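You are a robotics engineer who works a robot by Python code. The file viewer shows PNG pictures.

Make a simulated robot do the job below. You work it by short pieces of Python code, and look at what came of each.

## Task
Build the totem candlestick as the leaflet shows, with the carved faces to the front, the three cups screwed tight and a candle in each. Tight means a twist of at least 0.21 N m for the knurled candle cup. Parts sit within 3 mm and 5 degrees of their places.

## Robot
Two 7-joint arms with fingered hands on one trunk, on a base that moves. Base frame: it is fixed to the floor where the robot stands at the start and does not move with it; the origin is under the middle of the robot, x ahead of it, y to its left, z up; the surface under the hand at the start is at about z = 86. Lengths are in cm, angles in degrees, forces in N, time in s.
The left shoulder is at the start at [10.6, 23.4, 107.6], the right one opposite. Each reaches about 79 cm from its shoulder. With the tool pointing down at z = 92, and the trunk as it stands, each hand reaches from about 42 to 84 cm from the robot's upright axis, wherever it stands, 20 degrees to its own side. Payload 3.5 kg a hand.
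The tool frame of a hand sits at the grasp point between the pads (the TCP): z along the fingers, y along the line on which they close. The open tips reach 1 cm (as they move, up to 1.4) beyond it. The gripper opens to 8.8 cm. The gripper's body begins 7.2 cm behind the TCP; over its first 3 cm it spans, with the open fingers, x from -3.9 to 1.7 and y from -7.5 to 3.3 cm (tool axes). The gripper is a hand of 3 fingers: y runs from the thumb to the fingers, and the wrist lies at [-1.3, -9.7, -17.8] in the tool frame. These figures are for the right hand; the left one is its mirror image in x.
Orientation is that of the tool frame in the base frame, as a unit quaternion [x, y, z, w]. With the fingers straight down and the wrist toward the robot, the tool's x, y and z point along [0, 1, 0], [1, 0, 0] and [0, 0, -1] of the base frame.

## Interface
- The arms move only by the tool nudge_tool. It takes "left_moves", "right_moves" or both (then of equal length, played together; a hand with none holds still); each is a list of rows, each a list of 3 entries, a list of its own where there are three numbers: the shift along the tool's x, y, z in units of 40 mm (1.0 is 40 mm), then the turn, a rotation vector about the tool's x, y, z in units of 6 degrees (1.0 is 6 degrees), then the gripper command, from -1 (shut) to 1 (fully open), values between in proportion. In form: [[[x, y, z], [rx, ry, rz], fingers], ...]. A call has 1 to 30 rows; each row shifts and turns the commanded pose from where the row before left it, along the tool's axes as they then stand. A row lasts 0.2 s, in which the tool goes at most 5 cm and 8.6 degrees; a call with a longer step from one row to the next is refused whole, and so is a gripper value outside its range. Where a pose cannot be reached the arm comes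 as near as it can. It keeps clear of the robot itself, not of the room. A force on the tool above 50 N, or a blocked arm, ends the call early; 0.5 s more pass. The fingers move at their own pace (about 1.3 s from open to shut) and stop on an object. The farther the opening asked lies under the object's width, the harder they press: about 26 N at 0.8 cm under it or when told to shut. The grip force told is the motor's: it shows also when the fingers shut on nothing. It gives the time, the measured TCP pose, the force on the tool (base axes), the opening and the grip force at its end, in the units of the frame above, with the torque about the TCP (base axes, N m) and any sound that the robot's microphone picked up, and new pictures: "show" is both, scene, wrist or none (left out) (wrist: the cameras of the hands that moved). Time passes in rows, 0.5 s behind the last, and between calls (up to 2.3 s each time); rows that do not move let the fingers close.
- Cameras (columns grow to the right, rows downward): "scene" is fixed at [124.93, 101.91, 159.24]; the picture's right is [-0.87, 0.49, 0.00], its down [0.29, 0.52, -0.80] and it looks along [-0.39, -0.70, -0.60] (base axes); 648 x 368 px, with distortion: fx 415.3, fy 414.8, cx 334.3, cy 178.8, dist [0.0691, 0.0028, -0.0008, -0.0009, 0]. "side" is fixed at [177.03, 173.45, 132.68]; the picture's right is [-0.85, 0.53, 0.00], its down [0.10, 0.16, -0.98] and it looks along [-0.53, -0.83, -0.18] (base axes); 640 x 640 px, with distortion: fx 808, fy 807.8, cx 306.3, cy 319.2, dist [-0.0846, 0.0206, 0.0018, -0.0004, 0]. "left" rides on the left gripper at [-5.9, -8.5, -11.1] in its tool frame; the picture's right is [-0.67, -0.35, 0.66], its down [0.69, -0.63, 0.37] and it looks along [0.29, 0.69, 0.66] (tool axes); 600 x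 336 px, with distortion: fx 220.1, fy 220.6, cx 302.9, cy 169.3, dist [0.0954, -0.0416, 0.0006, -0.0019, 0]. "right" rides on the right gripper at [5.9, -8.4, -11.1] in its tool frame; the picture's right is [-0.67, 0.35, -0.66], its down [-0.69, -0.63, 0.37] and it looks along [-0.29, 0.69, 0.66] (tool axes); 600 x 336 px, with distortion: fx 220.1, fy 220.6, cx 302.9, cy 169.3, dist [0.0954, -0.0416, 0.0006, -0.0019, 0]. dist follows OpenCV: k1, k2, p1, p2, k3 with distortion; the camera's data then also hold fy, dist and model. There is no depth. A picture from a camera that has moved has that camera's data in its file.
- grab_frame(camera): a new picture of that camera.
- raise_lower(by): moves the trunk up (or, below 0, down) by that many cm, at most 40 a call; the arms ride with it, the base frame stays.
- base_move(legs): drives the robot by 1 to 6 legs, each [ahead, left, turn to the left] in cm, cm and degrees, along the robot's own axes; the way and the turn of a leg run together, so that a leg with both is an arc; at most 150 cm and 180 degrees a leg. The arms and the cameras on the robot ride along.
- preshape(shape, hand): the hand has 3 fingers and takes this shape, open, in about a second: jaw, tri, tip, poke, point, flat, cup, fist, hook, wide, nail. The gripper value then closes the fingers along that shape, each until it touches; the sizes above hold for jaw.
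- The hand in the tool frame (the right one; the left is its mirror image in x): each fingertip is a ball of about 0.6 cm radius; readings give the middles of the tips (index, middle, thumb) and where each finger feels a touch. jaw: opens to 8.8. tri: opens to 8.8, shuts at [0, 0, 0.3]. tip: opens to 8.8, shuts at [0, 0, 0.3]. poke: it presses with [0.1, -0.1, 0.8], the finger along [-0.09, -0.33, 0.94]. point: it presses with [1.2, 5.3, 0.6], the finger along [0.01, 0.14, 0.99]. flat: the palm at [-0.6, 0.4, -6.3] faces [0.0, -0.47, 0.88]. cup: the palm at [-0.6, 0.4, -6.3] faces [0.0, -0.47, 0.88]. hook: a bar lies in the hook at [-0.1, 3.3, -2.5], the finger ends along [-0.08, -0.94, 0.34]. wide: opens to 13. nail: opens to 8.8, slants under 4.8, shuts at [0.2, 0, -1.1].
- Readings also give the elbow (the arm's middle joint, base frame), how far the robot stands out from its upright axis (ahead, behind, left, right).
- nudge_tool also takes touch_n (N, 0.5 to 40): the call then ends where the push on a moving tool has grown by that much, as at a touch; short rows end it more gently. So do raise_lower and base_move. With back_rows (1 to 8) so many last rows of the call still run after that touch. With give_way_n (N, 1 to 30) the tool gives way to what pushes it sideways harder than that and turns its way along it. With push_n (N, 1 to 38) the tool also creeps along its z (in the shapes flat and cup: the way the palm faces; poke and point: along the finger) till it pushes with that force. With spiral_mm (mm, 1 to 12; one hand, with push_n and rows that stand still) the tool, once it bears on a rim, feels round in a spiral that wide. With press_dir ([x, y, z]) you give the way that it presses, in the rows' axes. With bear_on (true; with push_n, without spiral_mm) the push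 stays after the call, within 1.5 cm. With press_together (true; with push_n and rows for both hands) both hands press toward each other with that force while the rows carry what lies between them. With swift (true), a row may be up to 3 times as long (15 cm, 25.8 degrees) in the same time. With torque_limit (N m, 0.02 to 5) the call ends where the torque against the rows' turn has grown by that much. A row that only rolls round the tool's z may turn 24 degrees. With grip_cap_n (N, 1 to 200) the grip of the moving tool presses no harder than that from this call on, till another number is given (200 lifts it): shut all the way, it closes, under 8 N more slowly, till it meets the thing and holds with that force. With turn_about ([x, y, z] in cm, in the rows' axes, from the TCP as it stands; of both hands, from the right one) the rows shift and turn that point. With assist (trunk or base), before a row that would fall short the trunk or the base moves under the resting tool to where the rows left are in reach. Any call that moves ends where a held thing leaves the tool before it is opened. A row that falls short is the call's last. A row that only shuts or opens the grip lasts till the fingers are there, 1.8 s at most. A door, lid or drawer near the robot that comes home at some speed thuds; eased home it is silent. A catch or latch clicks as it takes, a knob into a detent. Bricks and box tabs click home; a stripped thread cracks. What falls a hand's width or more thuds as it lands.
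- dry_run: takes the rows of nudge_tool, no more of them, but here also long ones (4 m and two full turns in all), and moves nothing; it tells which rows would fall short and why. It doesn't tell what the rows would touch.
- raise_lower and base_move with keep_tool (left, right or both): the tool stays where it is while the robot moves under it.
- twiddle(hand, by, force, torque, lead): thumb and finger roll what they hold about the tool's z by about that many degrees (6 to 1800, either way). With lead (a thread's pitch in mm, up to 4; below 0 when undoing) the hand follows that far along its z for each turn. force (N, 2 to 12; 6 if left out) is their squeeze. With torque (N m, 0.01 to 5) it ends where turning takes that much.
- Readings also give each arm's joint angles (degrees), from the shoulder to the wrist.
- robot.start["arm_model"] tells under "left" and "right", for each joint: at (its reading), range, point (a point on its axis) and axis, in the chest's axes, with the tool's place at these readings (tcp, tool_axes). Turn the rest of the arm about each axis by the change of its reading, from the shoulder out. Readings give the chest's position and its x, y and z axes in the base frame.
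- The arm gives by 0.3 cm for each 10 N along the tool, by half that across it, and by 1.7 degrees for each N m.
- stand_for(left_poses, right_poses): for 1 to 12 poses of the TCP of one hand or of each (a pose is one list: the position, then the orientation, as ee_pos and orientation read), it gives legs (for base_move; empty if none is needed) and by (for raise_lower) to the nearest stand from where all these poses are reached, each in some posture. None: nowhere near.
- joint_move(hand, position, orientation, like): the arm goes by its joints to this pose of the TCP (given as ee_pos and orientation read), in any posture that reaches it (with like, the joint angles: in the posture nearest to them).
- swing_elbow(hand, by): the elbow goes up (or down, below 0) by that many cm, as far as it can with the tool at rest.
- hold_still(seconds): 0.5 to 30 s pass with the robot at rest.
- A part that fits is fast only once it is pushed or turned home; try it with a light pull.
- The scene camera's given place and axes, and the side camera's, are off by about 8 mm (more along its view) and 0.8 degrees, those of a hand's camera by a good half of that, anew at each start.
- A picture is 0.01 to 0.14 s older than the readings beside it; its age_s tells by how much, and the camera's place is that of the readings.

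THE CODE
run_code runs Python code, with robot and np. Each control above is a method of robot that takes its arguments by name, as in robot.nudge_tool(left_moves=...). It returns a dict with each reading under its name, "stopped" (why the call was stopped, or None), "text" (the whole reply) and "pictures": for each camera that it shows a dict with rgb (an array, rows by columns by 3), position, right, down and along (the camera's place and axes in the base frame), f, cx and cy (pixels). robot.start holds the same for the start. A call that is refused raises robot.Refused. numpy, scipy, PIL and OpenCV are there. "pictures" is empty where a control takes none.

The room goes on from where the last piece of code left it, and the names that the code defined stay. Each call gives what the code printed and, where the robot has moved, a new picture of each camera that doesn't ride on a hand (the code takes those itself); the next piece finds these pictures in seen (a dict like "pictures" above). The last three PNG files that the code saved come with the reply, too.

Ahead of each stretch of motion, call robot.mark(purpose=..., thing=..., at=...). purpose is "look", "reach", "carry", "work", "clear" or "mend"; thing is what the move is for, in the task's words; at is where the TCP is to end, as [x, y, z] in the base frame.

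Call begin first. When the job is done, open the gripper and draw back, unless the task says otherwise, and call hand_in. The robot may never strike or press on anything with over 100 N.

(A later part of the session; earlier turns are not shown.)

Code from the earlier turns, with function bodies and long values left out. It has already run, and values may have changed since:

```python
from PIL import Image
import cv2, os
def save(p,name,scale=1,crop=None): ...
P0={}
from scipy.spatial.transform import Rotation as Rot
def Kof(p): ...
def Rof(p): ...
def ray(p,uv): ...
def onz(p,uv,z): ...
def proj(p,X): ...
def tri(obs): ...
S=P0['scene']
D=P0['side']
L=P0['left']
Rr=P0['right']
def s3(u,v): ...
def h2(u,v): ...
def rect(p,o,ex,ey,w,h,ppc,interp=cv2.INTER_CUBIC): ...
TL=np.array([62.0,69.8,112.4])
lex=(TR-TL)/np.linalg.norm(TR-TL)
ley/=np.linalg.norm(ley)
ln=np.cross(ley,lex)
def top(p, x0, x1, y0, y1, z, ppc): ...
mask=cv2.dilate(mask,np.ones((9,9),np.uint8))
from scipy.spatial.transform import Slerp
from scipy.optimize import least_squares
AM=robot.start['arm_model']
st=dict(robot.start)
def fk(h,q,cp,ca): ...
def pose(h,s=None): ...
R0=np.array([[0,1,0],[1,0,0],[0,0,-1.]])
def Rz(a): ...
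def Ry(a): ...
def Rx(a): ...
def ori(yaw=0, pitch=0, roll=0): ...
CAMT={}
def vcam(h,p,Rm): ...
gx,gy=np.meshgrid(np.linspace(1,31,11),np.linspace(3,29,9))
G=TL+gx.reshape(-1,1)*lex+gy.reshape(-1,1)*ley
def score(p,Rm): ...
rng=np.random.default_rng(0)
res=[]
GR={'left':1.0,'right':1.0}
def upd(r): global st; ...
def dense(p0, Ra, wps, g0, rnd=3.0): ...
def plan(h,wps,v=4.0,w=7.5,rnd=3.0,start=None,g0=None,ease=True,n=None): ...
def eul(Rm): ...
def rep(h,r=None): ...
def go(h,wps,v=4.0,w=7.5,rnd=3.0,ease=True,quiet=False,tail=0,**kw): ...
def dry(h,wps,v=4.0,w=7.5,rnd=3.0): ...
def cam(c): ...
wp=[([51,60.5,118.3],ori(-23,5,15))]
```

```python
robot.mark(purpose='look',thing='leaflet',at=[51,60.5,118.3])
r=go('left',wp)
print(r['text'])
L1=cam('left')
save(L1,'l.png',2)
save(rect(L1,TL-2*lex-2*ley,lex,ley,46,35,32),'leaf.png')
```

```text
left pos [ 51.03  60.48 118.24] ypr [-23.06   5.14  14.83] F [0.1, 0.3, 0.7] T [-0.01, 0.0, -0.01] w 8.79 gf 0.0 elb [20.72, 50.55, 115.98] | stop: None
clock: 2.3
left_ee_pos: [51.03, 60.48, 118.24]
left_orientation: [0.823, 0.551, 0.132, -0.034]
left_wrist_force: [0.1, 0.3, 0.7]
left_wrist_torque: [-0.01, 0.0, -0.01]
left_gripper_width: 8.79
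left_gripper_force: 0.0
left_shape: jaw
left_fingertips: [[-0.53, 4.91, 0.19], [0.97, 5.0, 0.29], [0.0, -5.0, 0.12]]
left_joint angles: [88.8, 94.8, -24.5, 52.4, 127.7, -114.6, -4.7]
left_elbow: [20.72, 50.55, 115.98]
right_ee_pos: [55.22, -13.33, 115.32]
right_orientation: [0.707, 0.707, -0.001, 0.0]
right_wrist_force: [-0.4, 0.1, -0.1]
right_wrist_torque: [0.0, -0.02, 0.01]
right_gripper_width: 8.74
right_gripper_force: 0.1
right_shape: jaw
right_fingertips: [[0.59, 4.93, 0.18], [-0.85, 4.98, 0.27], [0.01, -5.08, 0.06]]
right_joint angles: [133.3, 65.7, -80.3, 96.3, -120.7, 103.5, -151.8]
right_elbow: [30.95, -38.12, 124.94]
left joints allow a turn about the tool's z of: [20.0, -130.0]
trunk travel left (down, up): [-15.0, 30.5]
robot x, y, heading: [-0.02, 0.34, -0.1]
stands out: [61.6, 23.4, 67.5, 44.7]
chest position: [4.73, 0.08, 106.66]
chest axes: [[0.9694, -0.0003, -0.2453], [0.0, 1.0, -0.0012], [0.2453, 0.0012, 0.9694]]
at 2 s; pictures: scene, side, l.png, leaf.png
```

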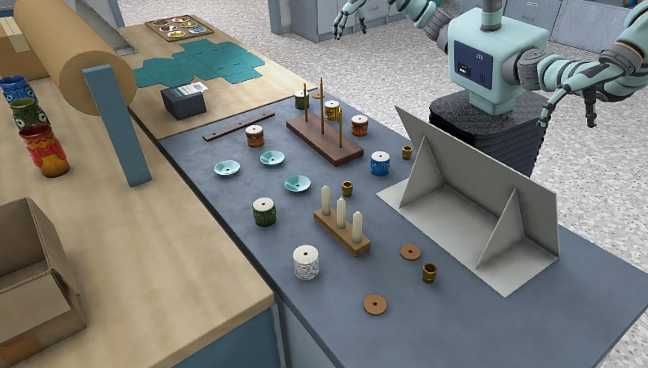

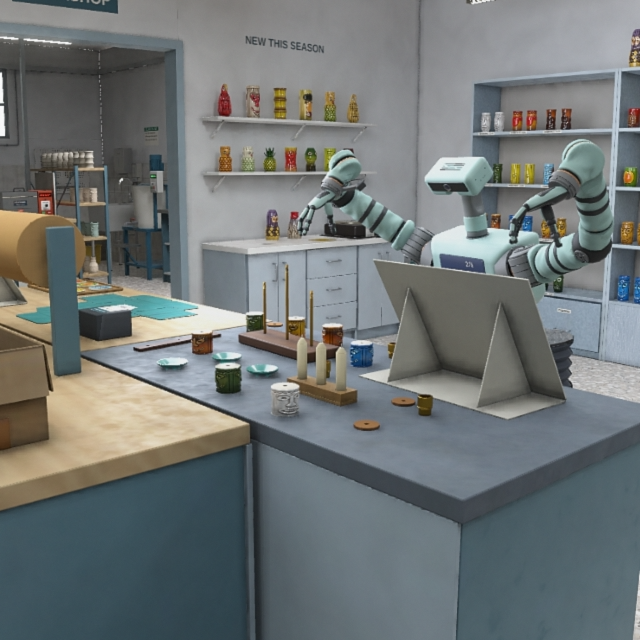

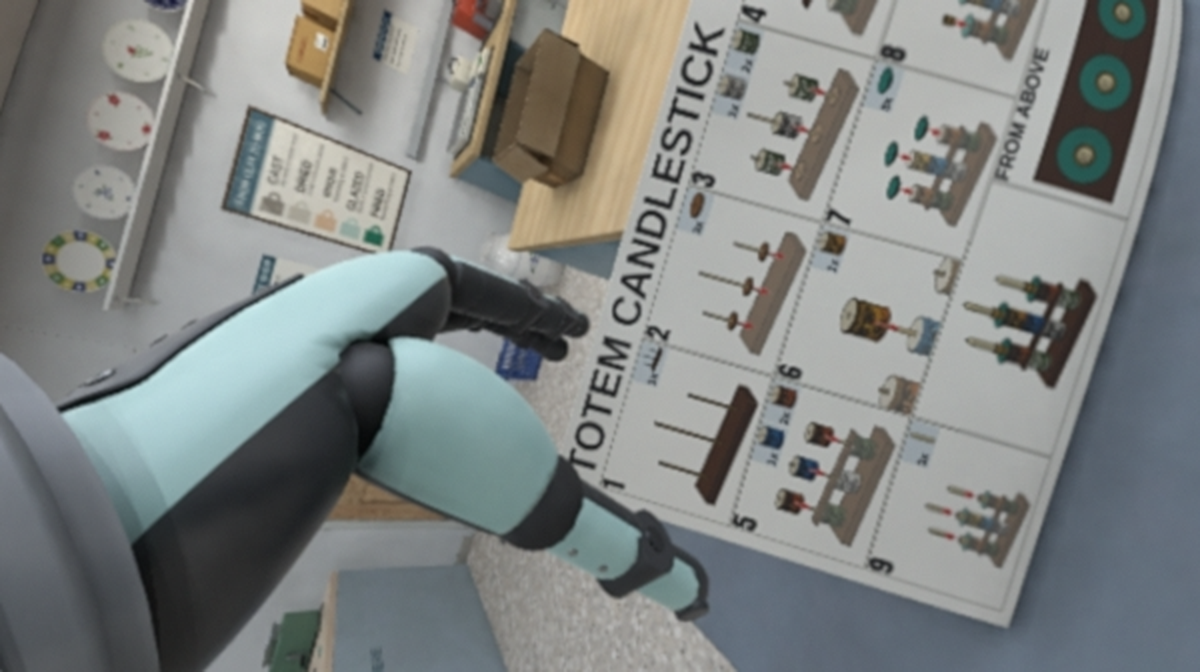

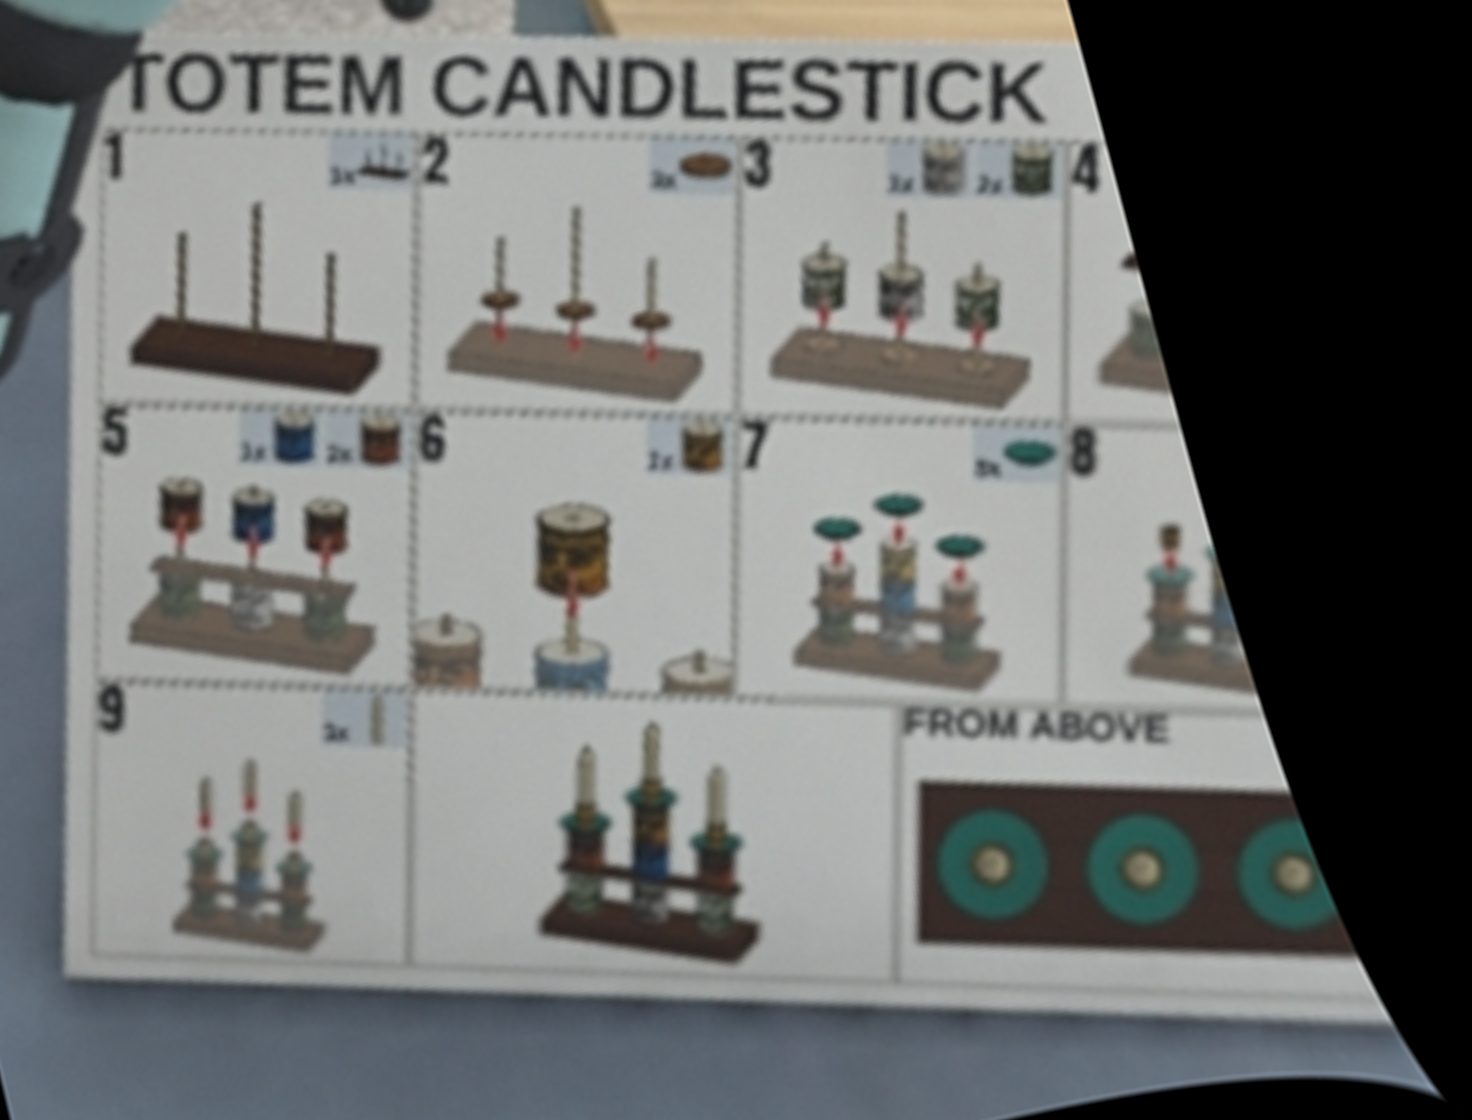

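```python
def avg(c,n=8):
    ps=[cam(c) for _ in range(n)]
    p=dict(ps[-1]);p['rgb']=np.mean([q['rgb'].astype(np.float32) for q in ps],0);return p
SA=avg('scene',12);DA=avg('side',12);RA=avg('right',12);LA=avg('left',8)
for h,c in [('left',LA),('right',RA)]:
    p,Rm=pose(h);print(Rm.T@(np.array(c['position'])-p),(Rof(c)@Rm).ravel().round(4).tolist())
def montage(items,name,cols=4,size=330):
    rows=(len(items)+cols-1)//cols
    M=Image.new('RGB',(cols*size,rows*size))
    for i,a in enumerate(items):
        M.paste(Image.fromarray(np.clip(a,0,255).astype(np.uint8)).resize((size,size),Image.LANCZOS),((i%cols)*size,(i//cols)*size))
    M.save(name)
def view(p,X,half=4,n=330,gam=1.0):
    # upright virtual view centred on X
    X=np.array(X,float);d=X-p['position'];d/=np.linalg.norm(d)
    ex=np.cross(d,[0,0,1.]);ex/=np.linalg.norm(ex);ey=np.cross(d,ex)
    a=rect(p,X-half*ex-half*ey,ex,ey,2*half,2*half,n/(2*half),cv2.INTER_LANCZOS4)
    return (255*(a/255.)**gam)
BE={'blue':(62.9,18.3),'brown1':(56.3,-4.2),'yellow':(58.8,-18.9),'green1':(64.8,-31.8),'brown2':(90,-15),'green2':(101.2,22.4),'white':(99.3,43)}
montage([view(DA,[*v,88.7],4.5,gam=.7) for v in BE.values()],'a.png')
montage([view(SA,[*v,88.7],4.5,gam=.7) for v in BE.values()],'b.png')
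montage([view(RA,[*BE[k],88.7],4.5,gam=.7) for k in ['blue','brown1','yellow','green1','brown2']]+[view(L,[*BE[k],88.7],4.5,gam=.7) for k in ['blue','brown1','green2']],'c.png')
```

```text
[ -5.93  -8.48 -11.12] [-0.6698, -0.3504, 0.6547, 0.6862, -0.629, 0.3653, 0.2838, 0.6939, 0.6618]
[  5.9   -8.48 -11.13] [-0.671, 0.349, -0.6542, -0.6847, -0.6302, 0.3661, -0.2845, 0.6936, 0.6618]
at 2 s; pictures: a.png, b.png, c.png
```

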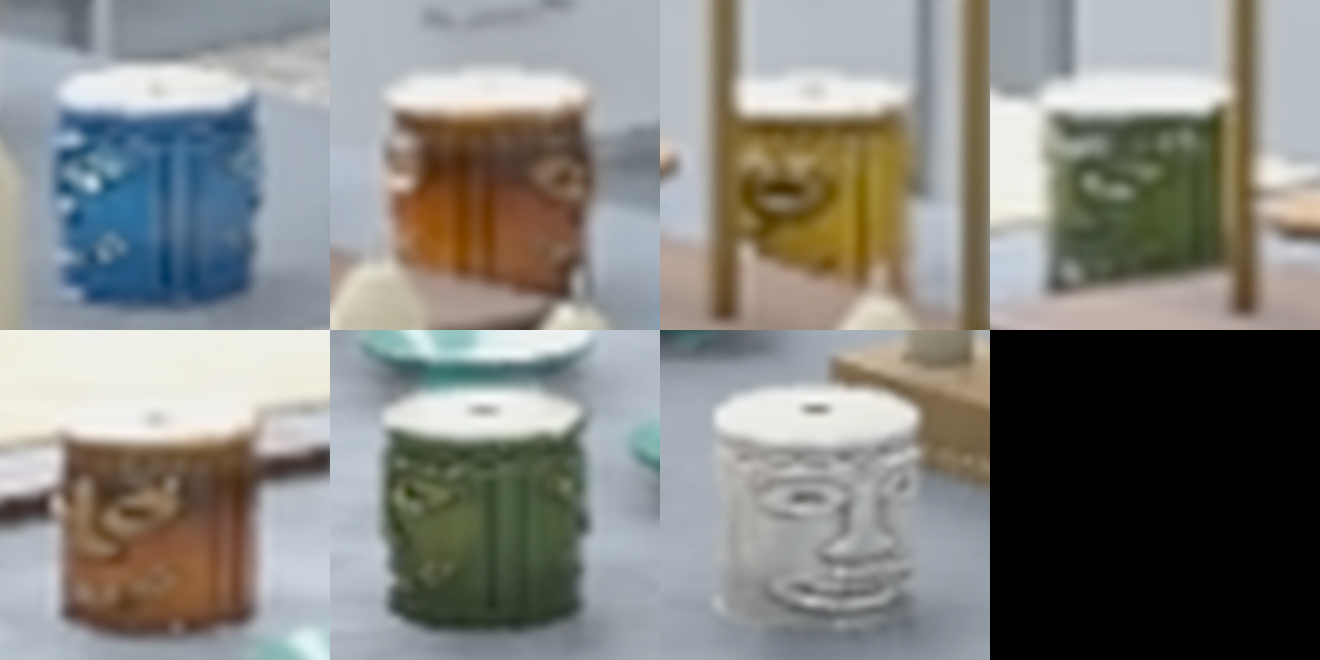

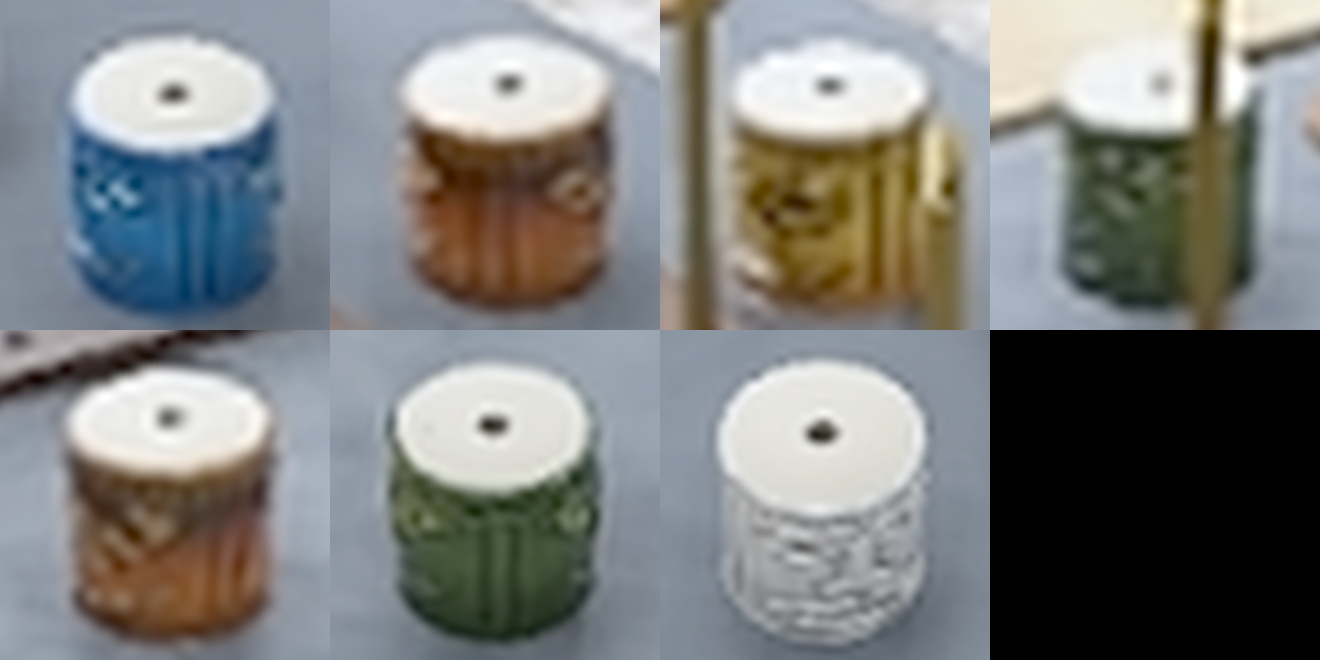

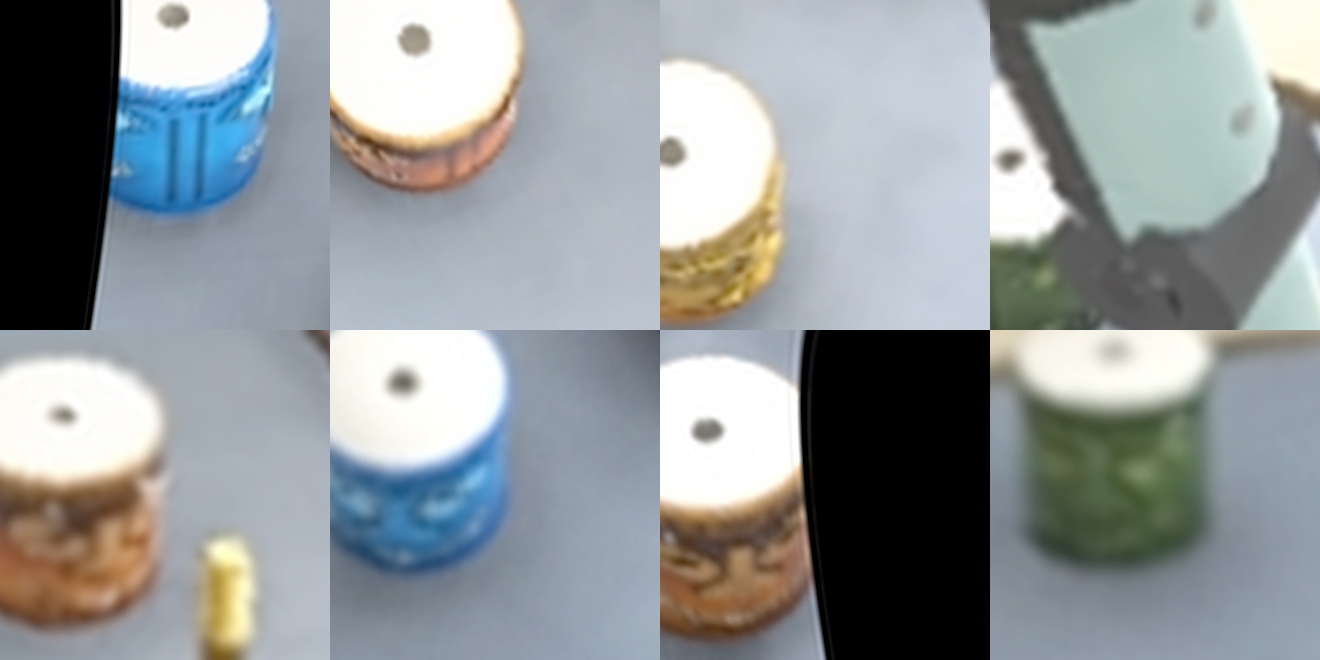

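```python
save(SA,'a.png',5,(400,0,648,200))
save(DA,'b.png',4,(400,120,640,420))
q0=Rot.from_matrix(R0).as_quat().tolist()
def PQ(p,Rm): return list(map(float,p))+Rot.from_matrix(Rm).as_quat().tolist()
for h,p,Rm in [('right',[103,-3.8,87.5],R0),('left',[99,42.5,89],R0),('left',[75.5,50.3,86.7],ori(90))]:
    r=robot.stand_for(**{h+'_poses':[PQ(p,Rm)]});print(r['text'])
```

```text
legs: [[22.5, -7.5, 0.0], [0.0, 0.0, 30.0]]
by: -10.0
legs: [[15.0, 22.5, 0.0], [0.0, 0.0, -30.0]]
by: -10.0
legs: [[15.0, 7.5, 0.0]]
by: -10.0
at 2 s; pictures: scene, side, a.png, b.png
```

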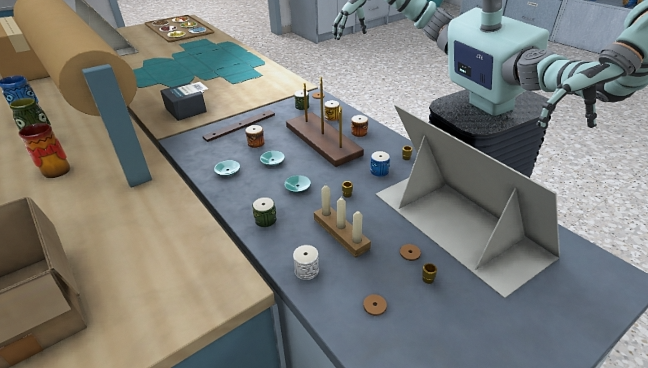

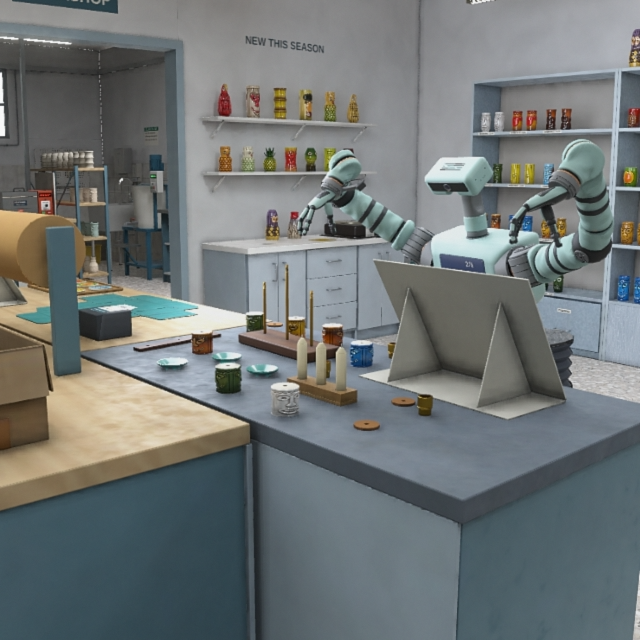

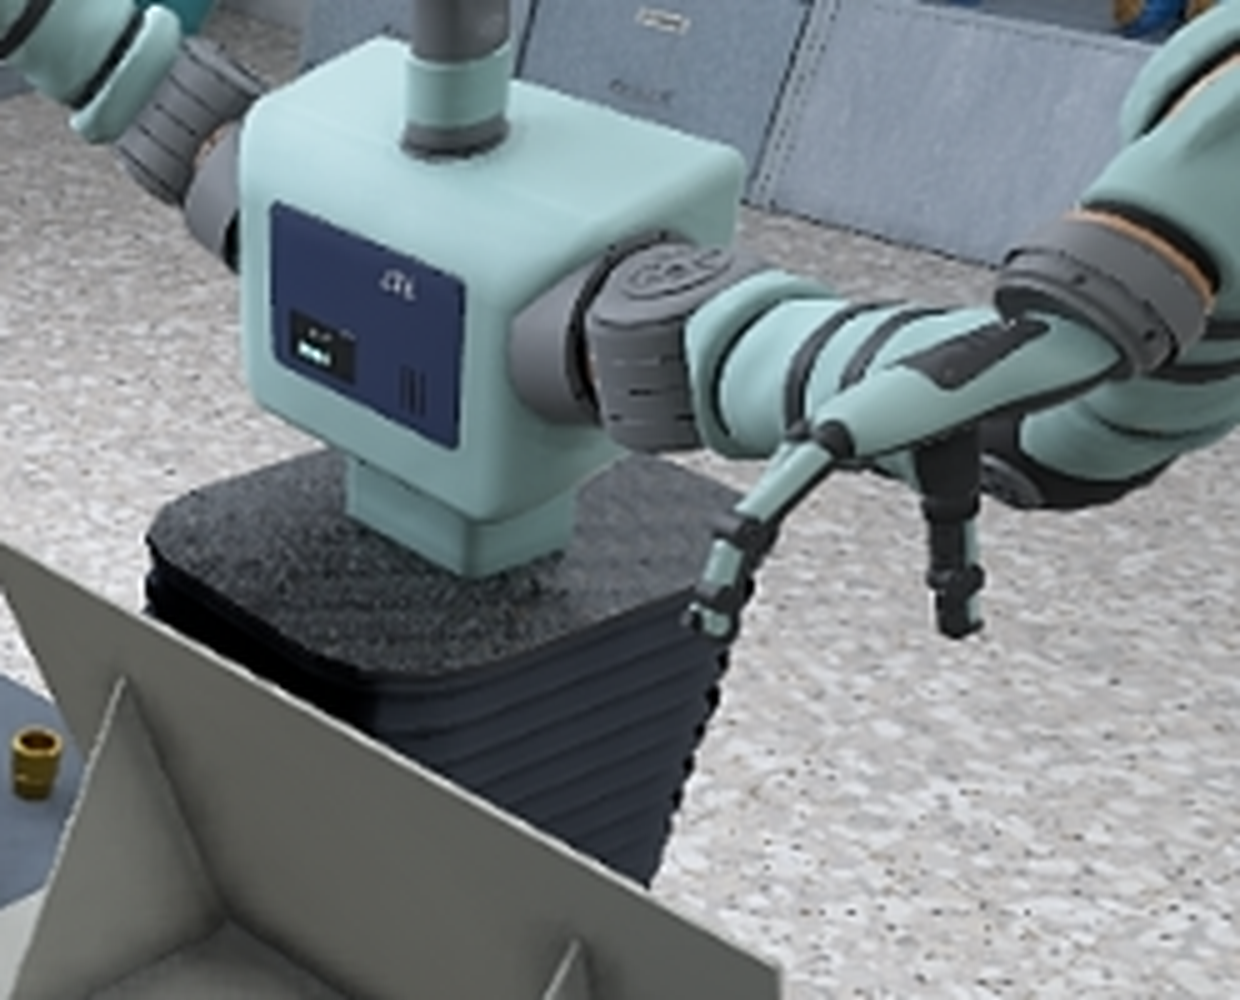

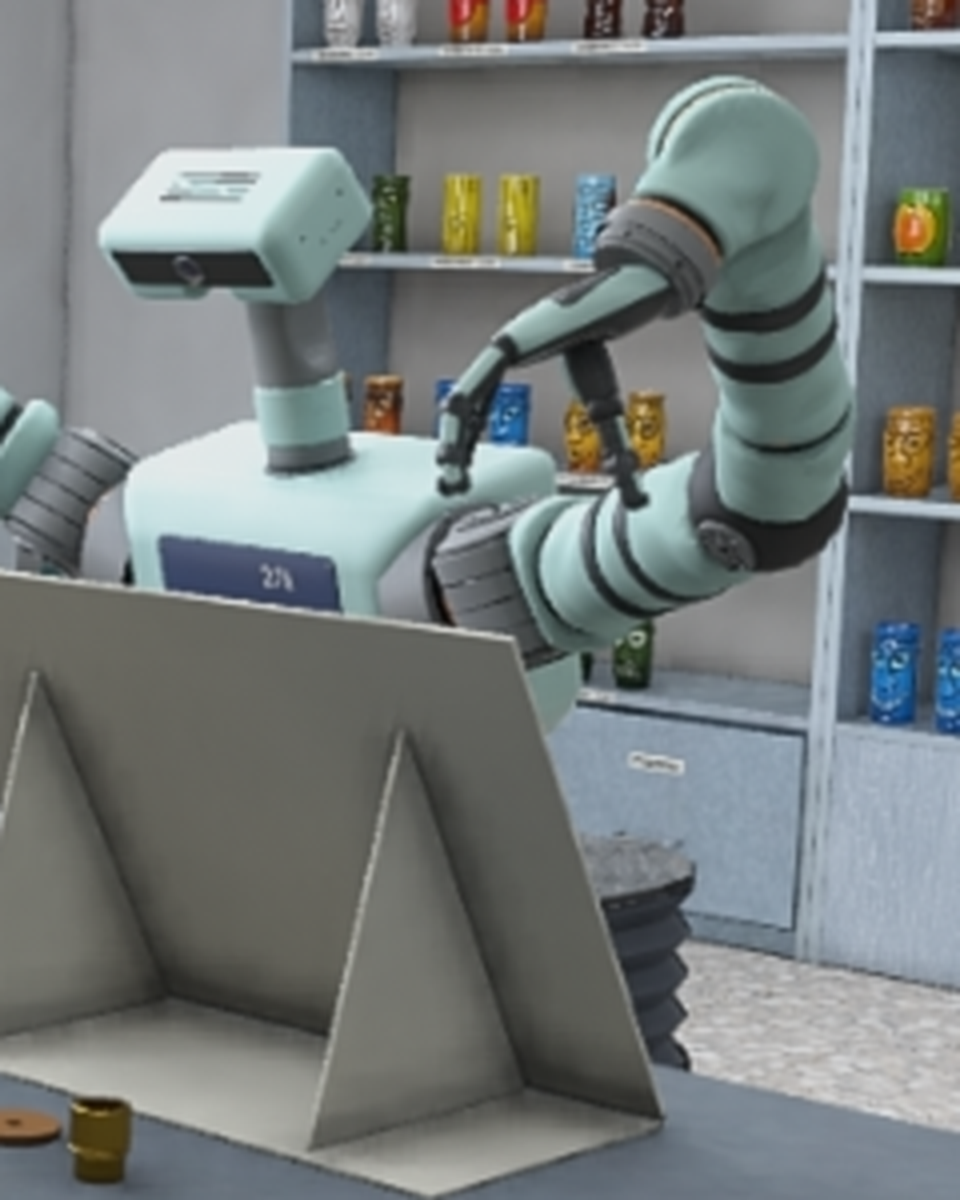

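```python
from PIL import ImageDraw
def zoom(p,uv,half=12,size=260,marks=(),label='',gam=0.8):
    a=np.asarray(p['rgb']).astype(np.float32);s=size/(2*half)
    xs=uv[0]-half+(np.arange(size)+.5)/s;ys=uv[1]-half+(np.arange(size)+.5)/s
    X,Y=np.meshgrid(xs.astype(np.float32),ys.astype(np.float32))
    z=np.clip(cv2.remap(a,X,Y,cv2.INTER_CUBIC),0,255);z=255*(z/255)**gam
    im=Image.fromarray(z.astype(np.uint8));d=ImageDraw.Draw(im)
    for m in marks:
        m=np.atleast_2d(m);q=(m-np.array(uv)+half)*s-.5
        if len(q)==1:
            x,y=q[0];d.line([x-5,y,x+5,y],fill=(255,0,0));d.line([x,y-5,x,y+5],fill=(255,0,0))
        else:
            for x,y in q: d.ellipse([x-.7,y-.7,x+.7,y+.7],fill=(255,0,0))
    d.text((3,3),label,fill=(255,255,0));return np.array(im)
def blob(p,uv,r=3.0,sign=-1,it=4):
    g=np.asarray(p['rgb']).astype(float).mean(2);uv=np.array(uv,float)
    for _ in range(it):
        x0,y0=int(round(uv[0])),int(round(uv[1]));n=int(r*1.6)+2
        ys,xs=np.mgrid[max(0,y0-n):min(g.shape[0],y0+n+1),max(0,x0-n):min(g.shape[1],x0+n+1)]
        v=g[ys,xs];d=np.hypot(xs-uv[0],ys-uv[1])
        bg=np.median(v[(d>r)&(d<r*1.5+.5)]);w=sign*(v-bg);w=np.clip(w-0.15*w[d<=r].max(),0,None)*(d<=r)
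        uv=np.array([(w*xs).sum(),(w*ys).sum()])/w.sum()
    return uv
VIEWS={'S':('scene',SA),'D':('side',DA),'R0':('right',RA),'L0':('left',L),'L1':('left',LA)}
OBS={}
def ob(v,n,uv): OBS[(v,n)]=np.array(uv,float)
for n,uv in [('blue',(631,318)),('brown1',(568,206)),('yellow',(486,160)),('brown2',(252,236)),('green2',(281,462)),('white',(407,611)),('w2',(721,604)),('w3',(615,762)),('d1',(173,358)),('d2',(308,329)),('d3',(383,406))]:
    ob('S',n,blob(SA,s3(*uv),2.2))
for n,uv in [('green1',(395,130)),('w1',(445,135)),('bar1',(132,252)),('bar2',(210,221)),('bar3',(282,192))]:
    ob('S',n,blob(SA,s3(*uv),1.5))
def d4(u,v): return (120+(u+.5)/4-.5,240+(v+.5)/4-.5)
for n,uv in [('white',(660,581)),('green2',(432,502)),('w2',(1133,643)),('w3',(986,735)),('blue',(968,410)),('brown2',(328,369)),('yellow',(706,313))]:
    ob('D',n,blob(DA,d4(*uv),2.0))
for n,uv,r in [('blue',(25,49),5),('brown1',(244,363),5.5),('yellow',(446,459),4),('green1',(583,489),3),('brown2',(570,246),2.5),('w1',(546,621),3.5),('bar3',(604,388),2.5),('bar1',(628,281),2),('d3',(356,81),3)]:
    ob('R0',n,blob(RA,h2(*uv),r))
for n,uv,r in [('blue',(817,254),4),('brown1',(1158,51),5),('green2',(630,146),2),('d3',(734,147),2.5)]:
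    ob('L0',n,blob(L,h2(*uv),r))
for n,a,b,c in [('tL',(511,171),(766,204),(327,72)),('tM',(454,82),(667,101),(506,148)),('tR',(404,100),(577,169),(569,292))]:
    ob('S',n,s3(*a));ob('D',n,d4(*b));ob('R0',n,h2(*c))
ob('S','lfR',s3(675,166));ob('D','lfR',d4(1014,77));ob('L0','lfR',h2(585,174))
ob('S','lfL',s3(1158,432));ob('D','lfL',(400+514/4,120+638/4))
ob('S','bNL',s3(580,299));ob('R0','bNL',h2(151,192));ob('L0','bNL',h2(925,190))
ob('S','bFL',s3(499,331));ob('R0','bFL',h2(271,130));ob('L0','bFL',h2(824,156));ob('D','bFL',d4(753,453))
ob('S','bFR',s3(349,214));ob('R0','bFR',h2(537,345));ob('D','bFR',d4(474,377))
ob('S','bNR',s3(424,188));ob('R0','bNR',h2(495,419))
items=[zoom(VIEWS[v][1],uv,8,160,[uv],v+' '+n) for (v,n),uv in OBS.items()]
print(len(items))
montage(items[:32],'a.png',8,160);montage(items[32:],'b.png',8,160)
```

```text
62
at 2 s; pictures: a.png, b.png
```

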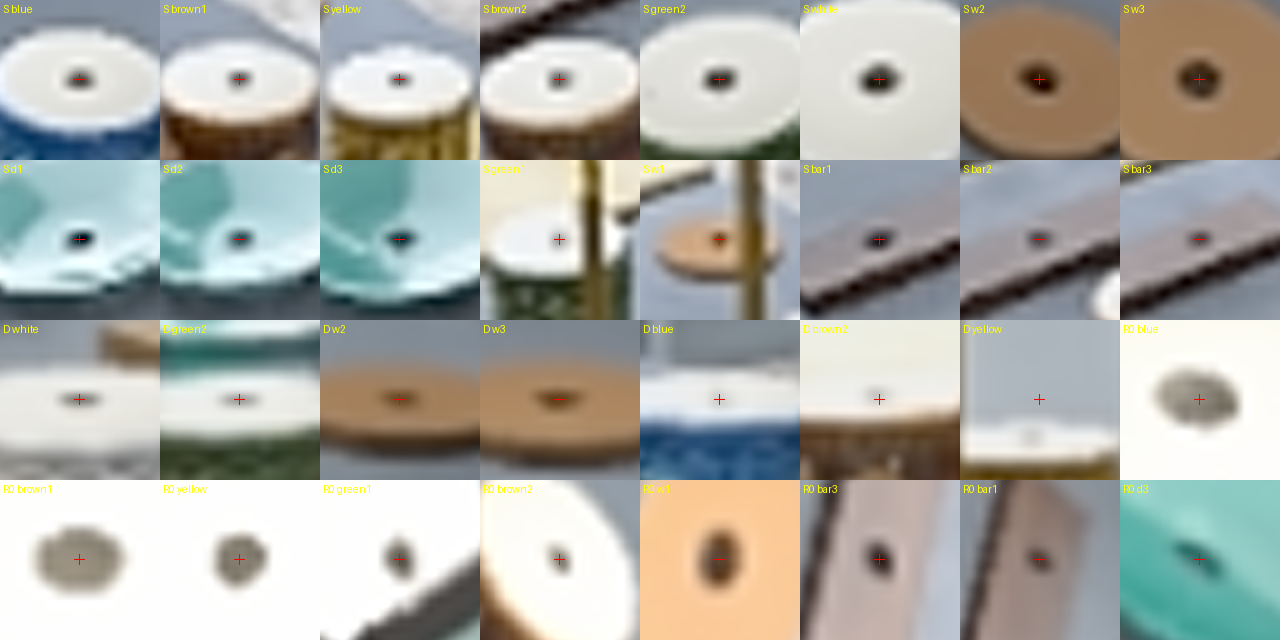

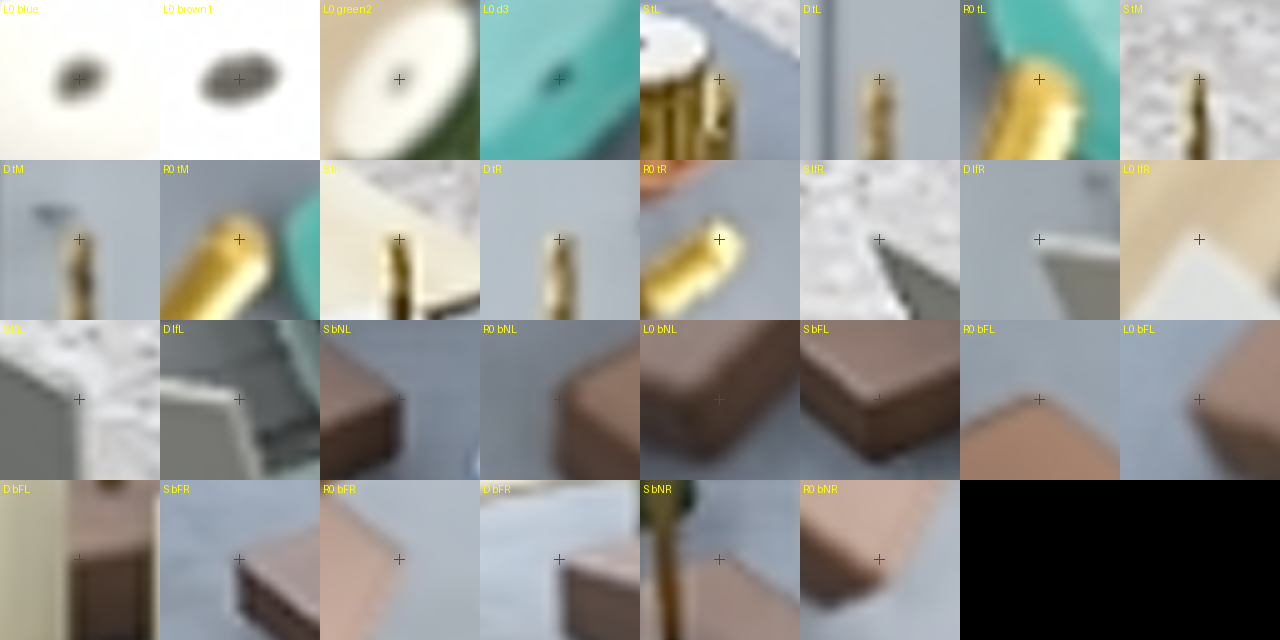

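```python
del OBS[('D','yellow')],OBS[('D','bFL')]
OBS[('L0','bNL')]+=[-2,-1.2];OBS[('S','bNR')]+=[.5,-.3];OBS[('R0','bNR')]+=[-.3,1.2];OBS[('D','lfL')]+=[-.7,0]
CN=['scene','side','left','right']
CAL={c:np.zeros(6) for c in CN}
VOFF={}
def corr(p,c,x=None,e=None):
    x=CAL[c] if x is None else x
    if e is not None: x=x+e
    M=Rof(p);q=dict(p);q['position']=np.array(p['position'])+M.T@x[:3]
    A=Rot.from_rotvec(np.radians(x[3:])).as_matrix().T@M
    q['right'],q['down'],q['along']=A;return q
PT={}
ZG={'bead':['blue','brown1','brown2','yellow','green1','green2','white'],'wash':['w1','w2','w3'],'dish':['d1','d2','d3'],'bar':['bar1','bar2','bar3'],'base':['bNL','bFL','bFR','bNR'],'tip':['tL','tR']}
ZP={'bead':(91.6,1),'wash':(86.5,.3),'dish':(86.4,.5),'bar':(86.8,.5),'base':(89.5,2),'tip':(103,2)}
SIG={n:0.7 for n in ['tL','tM','tR','lfR','lfL','bNL','bFL','bFR','bNR']}
TOOLOBS=[]   # (camera, point in tool frame, uv, sigma px)
EXTRA=[]
def tcam(h,x=None):
    # calibrated hand camera in the tool frame
    c=dict(P0[h]);c['position']=NOM[h][0];c['right'],c['down'],c['along']=NOM[h][1];return corr(c,h,x)
NOM={}
for h,c in [('left',LA),('right',RA)]:
    p,Rm=pose(h);NOM[h]=(Rm.T@(np.array(c['position'])-p),Rof(c)@Rm)
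def bundle(verbose=True):
    names=sorted({n for v,n in OBS});hv=sorted({v for v,n in OBS if VIEWS[v][0] in('left','right')})
    zg=list(ZG)
    for n in names:
        if n not in PT:
            o=[(corr(VIEWS[v][1],VIEWS[v][0]),uv) for (v,m),uv in OBS.items() if m==n]
            g=[k for k in ZG if n in ZG[k]]
            PT[n]=onz(o[0][0],o[0][1],ZP[g[0]][0]) if g else tri(o)[0]
    byv={}
    for (v,n),uv in OBS.items(): byv.setdefault(v,[]).append((names.index(n),uv,SIG.get((v,n),SIG.get(n,0.3))))
    x0=np.concatenate([CAL[c] for c in CN]+[VOFF.get(v,np.zeros(6)) for v in hv]+[PT[n] for n in names]+[[ZP[k][0] for k in zg]])
    o1=24;o2=o1+6*len(hv);o3=o2+3*len(names)
    def f(x,det=False):
        res=[];X=x[o2:o3].reshape(-1,3);dd={}
        for v,l in byv.items():
            c,p=VIEWS[v];e=x[o1+6*hv.index(v):o1+6*hv.index(v)+6] if v in hv else None
            q=corr(p,c,x[6*CN.index(c):6*CN.index(c)+6],e)
            r=proj(q,X[[a[0] for a in l]])-np.array([a[1] for a in l]);dd[v]={names[a[0]]:rr.round(1).tolist() for a,rr in zip(l,r) if np.abs(rr).max()>2.2*a[2]}
            res.append((r/np.array([a[2] for a in l])[:,None]).ravel())
        for h,Xt,uv,s in TOOLOBS:
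            res.append((proj(tcam(h,x[6*CN.index(h):6*CN.index(h)+6]),Xt)[0]-uv)/s)
        res.append(x[:24]/np.array(([.6,.6,1.0,.6,.6,.6]*2+[.35,.35,.45,.4,.4,.4]*2)))
        res.append(x[o1:o2]/np.tile([.06,.06,.06,.1,.1,.1],len(hv)))
        for i,k in enumerate(zg):
            res.append([(X[names.index(n),2]-x[o3+i])/.03 for n in ZG[k] if n in names]+[(x[o3+i]-ZP[k][0])/ZP[k][1]])
        Pd={n:X[i] for i,n in enumerate(names)}
        for fn in EXTRA: res.append(np.atleast_1d(fn(Pd)))
        return dd if det else np.concatenate(res)
    s=least_squares(f,x0,loss='soft_l1',f_scale=2.0);x=s.x
    for i,c in enumerate(CN): CAL[c]=x[6*i:6*i+6].copy()
    for i,v in enumerate(hv): VOFF[v]=x[o1+6*i:o1+6*i+6].copy()
    cov=np.sqrt(np.diag(np.linalg.inv(s.jac.T@s.jac)))
    for i,n in enumerate(names): PT[n]=x[o2+3*i:o2+3*i+3].copy()
    if verbose:
        print('cost',round(s.cost,1),len(s.fun)-len(x));print({c:CAL[c] for c in CN})
        print({v:d for v,d in f(x,True).items() if d})
        for i,n in enumerate(names):
            if verbose is True or n in verbose: print(n,PT[n],'+-',cov[o2+3*i:o2+3*i+3])
EXTRA.append(lambda P:((P['tL']+P['tR'])/2-P['tM'])[:2]/.03)
bundle()
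ims=[]
for h,c in [('left',LA),('right',RA)]:
    t=tcam(h);ft=np.array(st[h+'_fingertips'])
    def ball(t,X,r=0.6):
        d=X-t['position'];d/=np.linalg.norm(d);a=np.cross(d,[1,0,0]);a/=np.linalg.norm(a);b=np.cross(d,a)
        th=np.linspace(0,2*np.pi,24,endpoint=False)[:,None];return proj(t,X+r*(np.cos(th)*a+np.sin(th)*b))
    ims+=[zoom(c,proj(t,ft[:2]).mean(0),25,330,[ball(t,ft[0]),ball(t,ft[1])],gam=.6),zoom(c,proj(t,ft[2])[0],25,330,[ball(t,ft[2])],gam=.6)]
montage(ims,'a.png')
```

```text
cost 11.7 69
{'scene': array([ 0.23, -0.31, -0.1 , -0.62, -0.4 ,  0.11]), 'side': array([-0.18,  0.34, -0.19,  0.13,  0.03,  0.06]), 'left': array([ 0.09, -0.04,  0.3 , -0.55,  0.16,  0.44]), 'right': array([ 0.02, -0.02, -0.28,  0.1 ,  0.67, -0.33])}
{}
bFL [75.14 12.17 88.59] +- [0.31 0.29 0.2 ]
bFR [ 78.39 -17.2   88.58] +- [0.35 0.37 0.2 ]
bNL [64.55 11.01 88.58] +- [0.29 0.28 0.2 ]
bNR [ 67.87 -18.21  88.59] +- [0.34 0.36 0.2 ]
bar1 [101.94 -23.62  86.88] +- [0.37 0.4  0.21]
bar2 [ 92.15 -26.04  86.88] +- [0.37 0.46 0.21]
bar3 [ 82.45 -28.23  86.88] +- [0.35 0.39 0.2 ]
blue [64.76 20.37 91.48] +- [0.28 0.27 0.18]
brown1 [58.28 -1.67 91.49] +- [0.29 0.29 0.18]
brown2 [ 91.37 -12.7   91.47] +- [0.34 0.35 0.18]
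d1 [104.2   -2.09  86.49] +- [0.35 0.41 0.2 ]
d2 [90.51 -0.42 86.49] +- [0.33 0.39 0.2 ]
d3 [89.25 15.13 86.49] +- [0.31 0.31 0.2 ]
green1 [ 66.96 -28.59  91.48] +- [0.34 0.38 0.18]
green2 [102.31  23.67  91.5 ] +- [0.32 0.33 0.18]
lfL [ 63.21  70.36 112.37] +- [0.46 0.4  0.26]
lfR [ 67.7   28.57 112.41] +- [0.31 0.28 0.2 ]
tL [ 70.55   6.91 102.84] +- [0.3  0.28 0.19]
tM [ 71.59  -3.1  108.36] +- [0.3  0.29 0.2 ]
tR [ 72.63 -13.11 102.84] +- [0.33 0.32 0.19]
w1 [ 57.62 -33.63  86.52] +- [0.35 0.42 0.19]
w2 [76.73 51.07 86.51] +- [0.31 0.32 0.19]
w3 [91.99 59.22 86.51] +- [0.31 0.33 0.19]
white [100.29  43.92  91.49] +- [0.31 0.31 0.18]
yellow [ 61.14 -15.85  91.49] +- [0.31 0.33 0.18]
at 2 s; pictures: a.png
```

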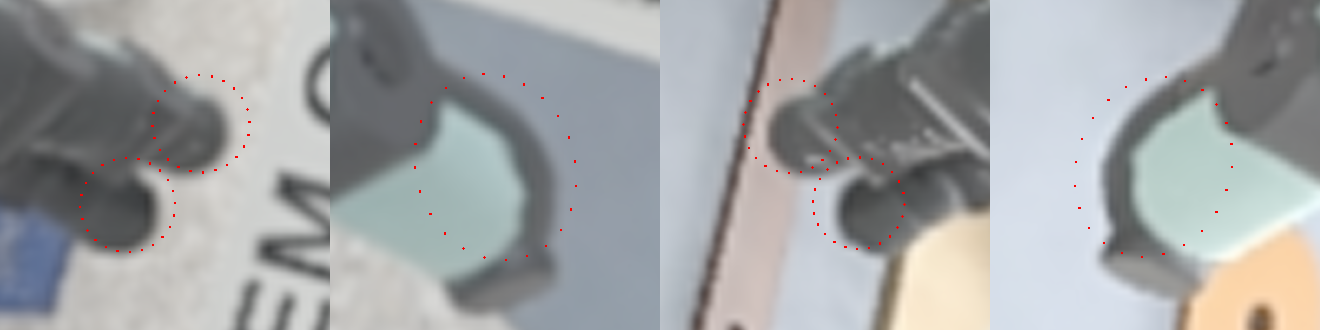

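```python
TLc=PT['lfL'].copy();TRc=PT['lfR'].copy()
BLc=np.array([47.6,68.6,86.]);BRc=BLc+(TRc-TLc)
def seg(a,b,step=1.0):
    a=np.array(a,float);b=np.array(b,float);n=int(np.linalg.norm(b-a)/step)+2
    return a+np.linspace(0,1,n)[:,None]*(b-a)
LEAF=np.concatenate([seg(TLc+(BLc-TLc)*t,TRc+(BRc-TRc)*t) for t in np.linspace(0,1,31)]+
   [seg(np.array(a)+(np.array(b)-a)*t,np.array(c)+(np.array(b)-c)*t) for a,b,c in [([69,37,86],[62.9,35.7,106.2],[51.3,35,86]),([66.7,62.5,86],[60.4,61.2,106.2],[48.5,60.5,86])] for t in np.linspace(0,1,20)])
from scipy.spatial import cKDTree
KD=cKDTree(LEAF)
C0=np.array(robot.start['chest axes']).T
def chest(b):
    # b=(x,y,heading,rise)
    Rb=Rz(b[2]);return np.array([b[0],b[1],b[3]])+Rb@np.array([4.7+.4,-.2,106.5]),(Rb@C0).T
def handpts(h,p,Rm):
    sx=1 if h=='right' else -1
    T=np.array([[-1.3*sx,-9.7,-17.8],[-1.3*sx,-6.5,-13.6],[-1.1*sx,-4,-10.5],[-1*sx,1.5,-7.5],[5.9*sx,-8.5,-11.1],[0,-4,-6],[0,5,-3]])
    return p+T@Rm.T,np.array([5,4.5,4,3,2.2,1.5,1.5])
def swivels(h,b,p,Rm):
    cp,ca=chest(b);Sh=cp+ca.T@np.array(AM[h]['point'][1]);H,hr=handpts(h,p,Rm);W=H[0]
    d=np.linalg.norm(W-Sh);l1,l2=30.3,28.7
    if d>57.5: return None
    u=(W-Sh)/d;a=(l1*l1-l2*l2+d*d)/(2*d);r=np.sqrt(l1*l1-a*a)
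    up=np.array([0,0,1.])-u*u[2];up/=np.linalg.norm(up);out=np.cross(up,u)*(1 if h=='left' else -1)
    hc=(KD.query(H)[0]-hr).min();res=[]
    for s in [0,30,60,90,120,150]:
        E=Sh+a*u+r*(np.cos(np.radians(s))*up+np.sin(np.radians(s))*out)
        c=KD.query(np.concatenate([seg(Sh,E,3),seg(E,W,2)]))[0].min()-4.7
        bend=np.degrees(np.arccos((W-E)@(Rm@[0,.6,.8])/l2))
        res.append(min(c,hc) if bend<112 else -9)
    return d,np.array(res)
def oriH(h,yaw,lean=0,pitch=0):
    # lean>0: the hand leans to its little-finger side
    return ori(yaw,pitch,lean if h=='right' else -lean)
print(handpts('left',np.zeros(3),oriH('left',0,25))[0][0],handpts('right',np.zeros(3),oriH('right',0,25))[0][0])
def edge_x(y): return 47.3-0.137*y
out=[]
for hd in [0,-15,-30,-45,-60,-75]:
  ext=23.4*(abs(np.cos(np.radians(hd-7.8)))+abs(np.sin(np.radians(hd-7.8))))
  for by in [10,20,30,40,50,60]:
    bx=edge_x(by)-ext-3
    for dz in [10,20,30]:
        b=(bx,by,hd,dz);best=(-99,)
        for yaw in range(-90,181,15):
            r=swivels('left',b,np.array([76.7,51.1,86.6]),oriH('left',yaw,25))
            if r and r[1][1:].max()>best[0]: best=(r[1][1:].max(),yaw,r)
        if best[0]>1: out.append((b,best))
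out.sort(key=lambda o:-o[1][0])
for b,be in out[:25]: print(np.array(b),be[1],round(be[2][0],1),be[2][1])
```

```text
[-9.7   8.7  15.58] [-9.7  -8.7  15.58]
[ 12.67  40.   -75.    20.  ] 165 52.7 [ 3.99  2.92 -0.3  -4.29 -9.   -9.  ]
[ 11.3  50.  -75.   20. ] 165 53.9 [ 3.03  2.76  0.26 -4.3  -9.   -9.  ]
[  9.93  60.   -75.    20.  ] -75 54.3 [ 3.38  2.28 -0.78 -4.14 -4.38 -4.14]
[ 11.3  50.  -75.   10. ] 165 50.0 [ 2.41  2.11 -1.18 -9.   -9.   -9.  ]
[ 12.67  40.   -75.    10.  ] 165 48.7 [ 3.17  1.95 -2.18 -9.   -9.   -9.  ]
[ 14.04  30.   -75.    20.  ] 165 53.4 [ 3.55  1.83 -1.59 -4.11 -4.4  -9.  ]
[ 12.67  40.   -75.    30.  ] 150 55.6 [ 2.21  1.58 -0.45 -3.5  -3.87 -3.96]
[  9.93  60.   -75.    10.  ] -75 50.4 [ 2.84  1.37 -2.72 -2.31 -3.03 -4.09]
at 2 s; pictures: none, as the robot has not moved
```

```python
from matplotlib.path import Path as MPath
```

```text
Traceback (most recent call last):
  File "code13", line 2, in <module>
    from matplotlib.path import Path as MPath
ModuleNotFoundError: No module named 'matplotlib'
at 2 s; pictures: none, as the robot has not moved
```

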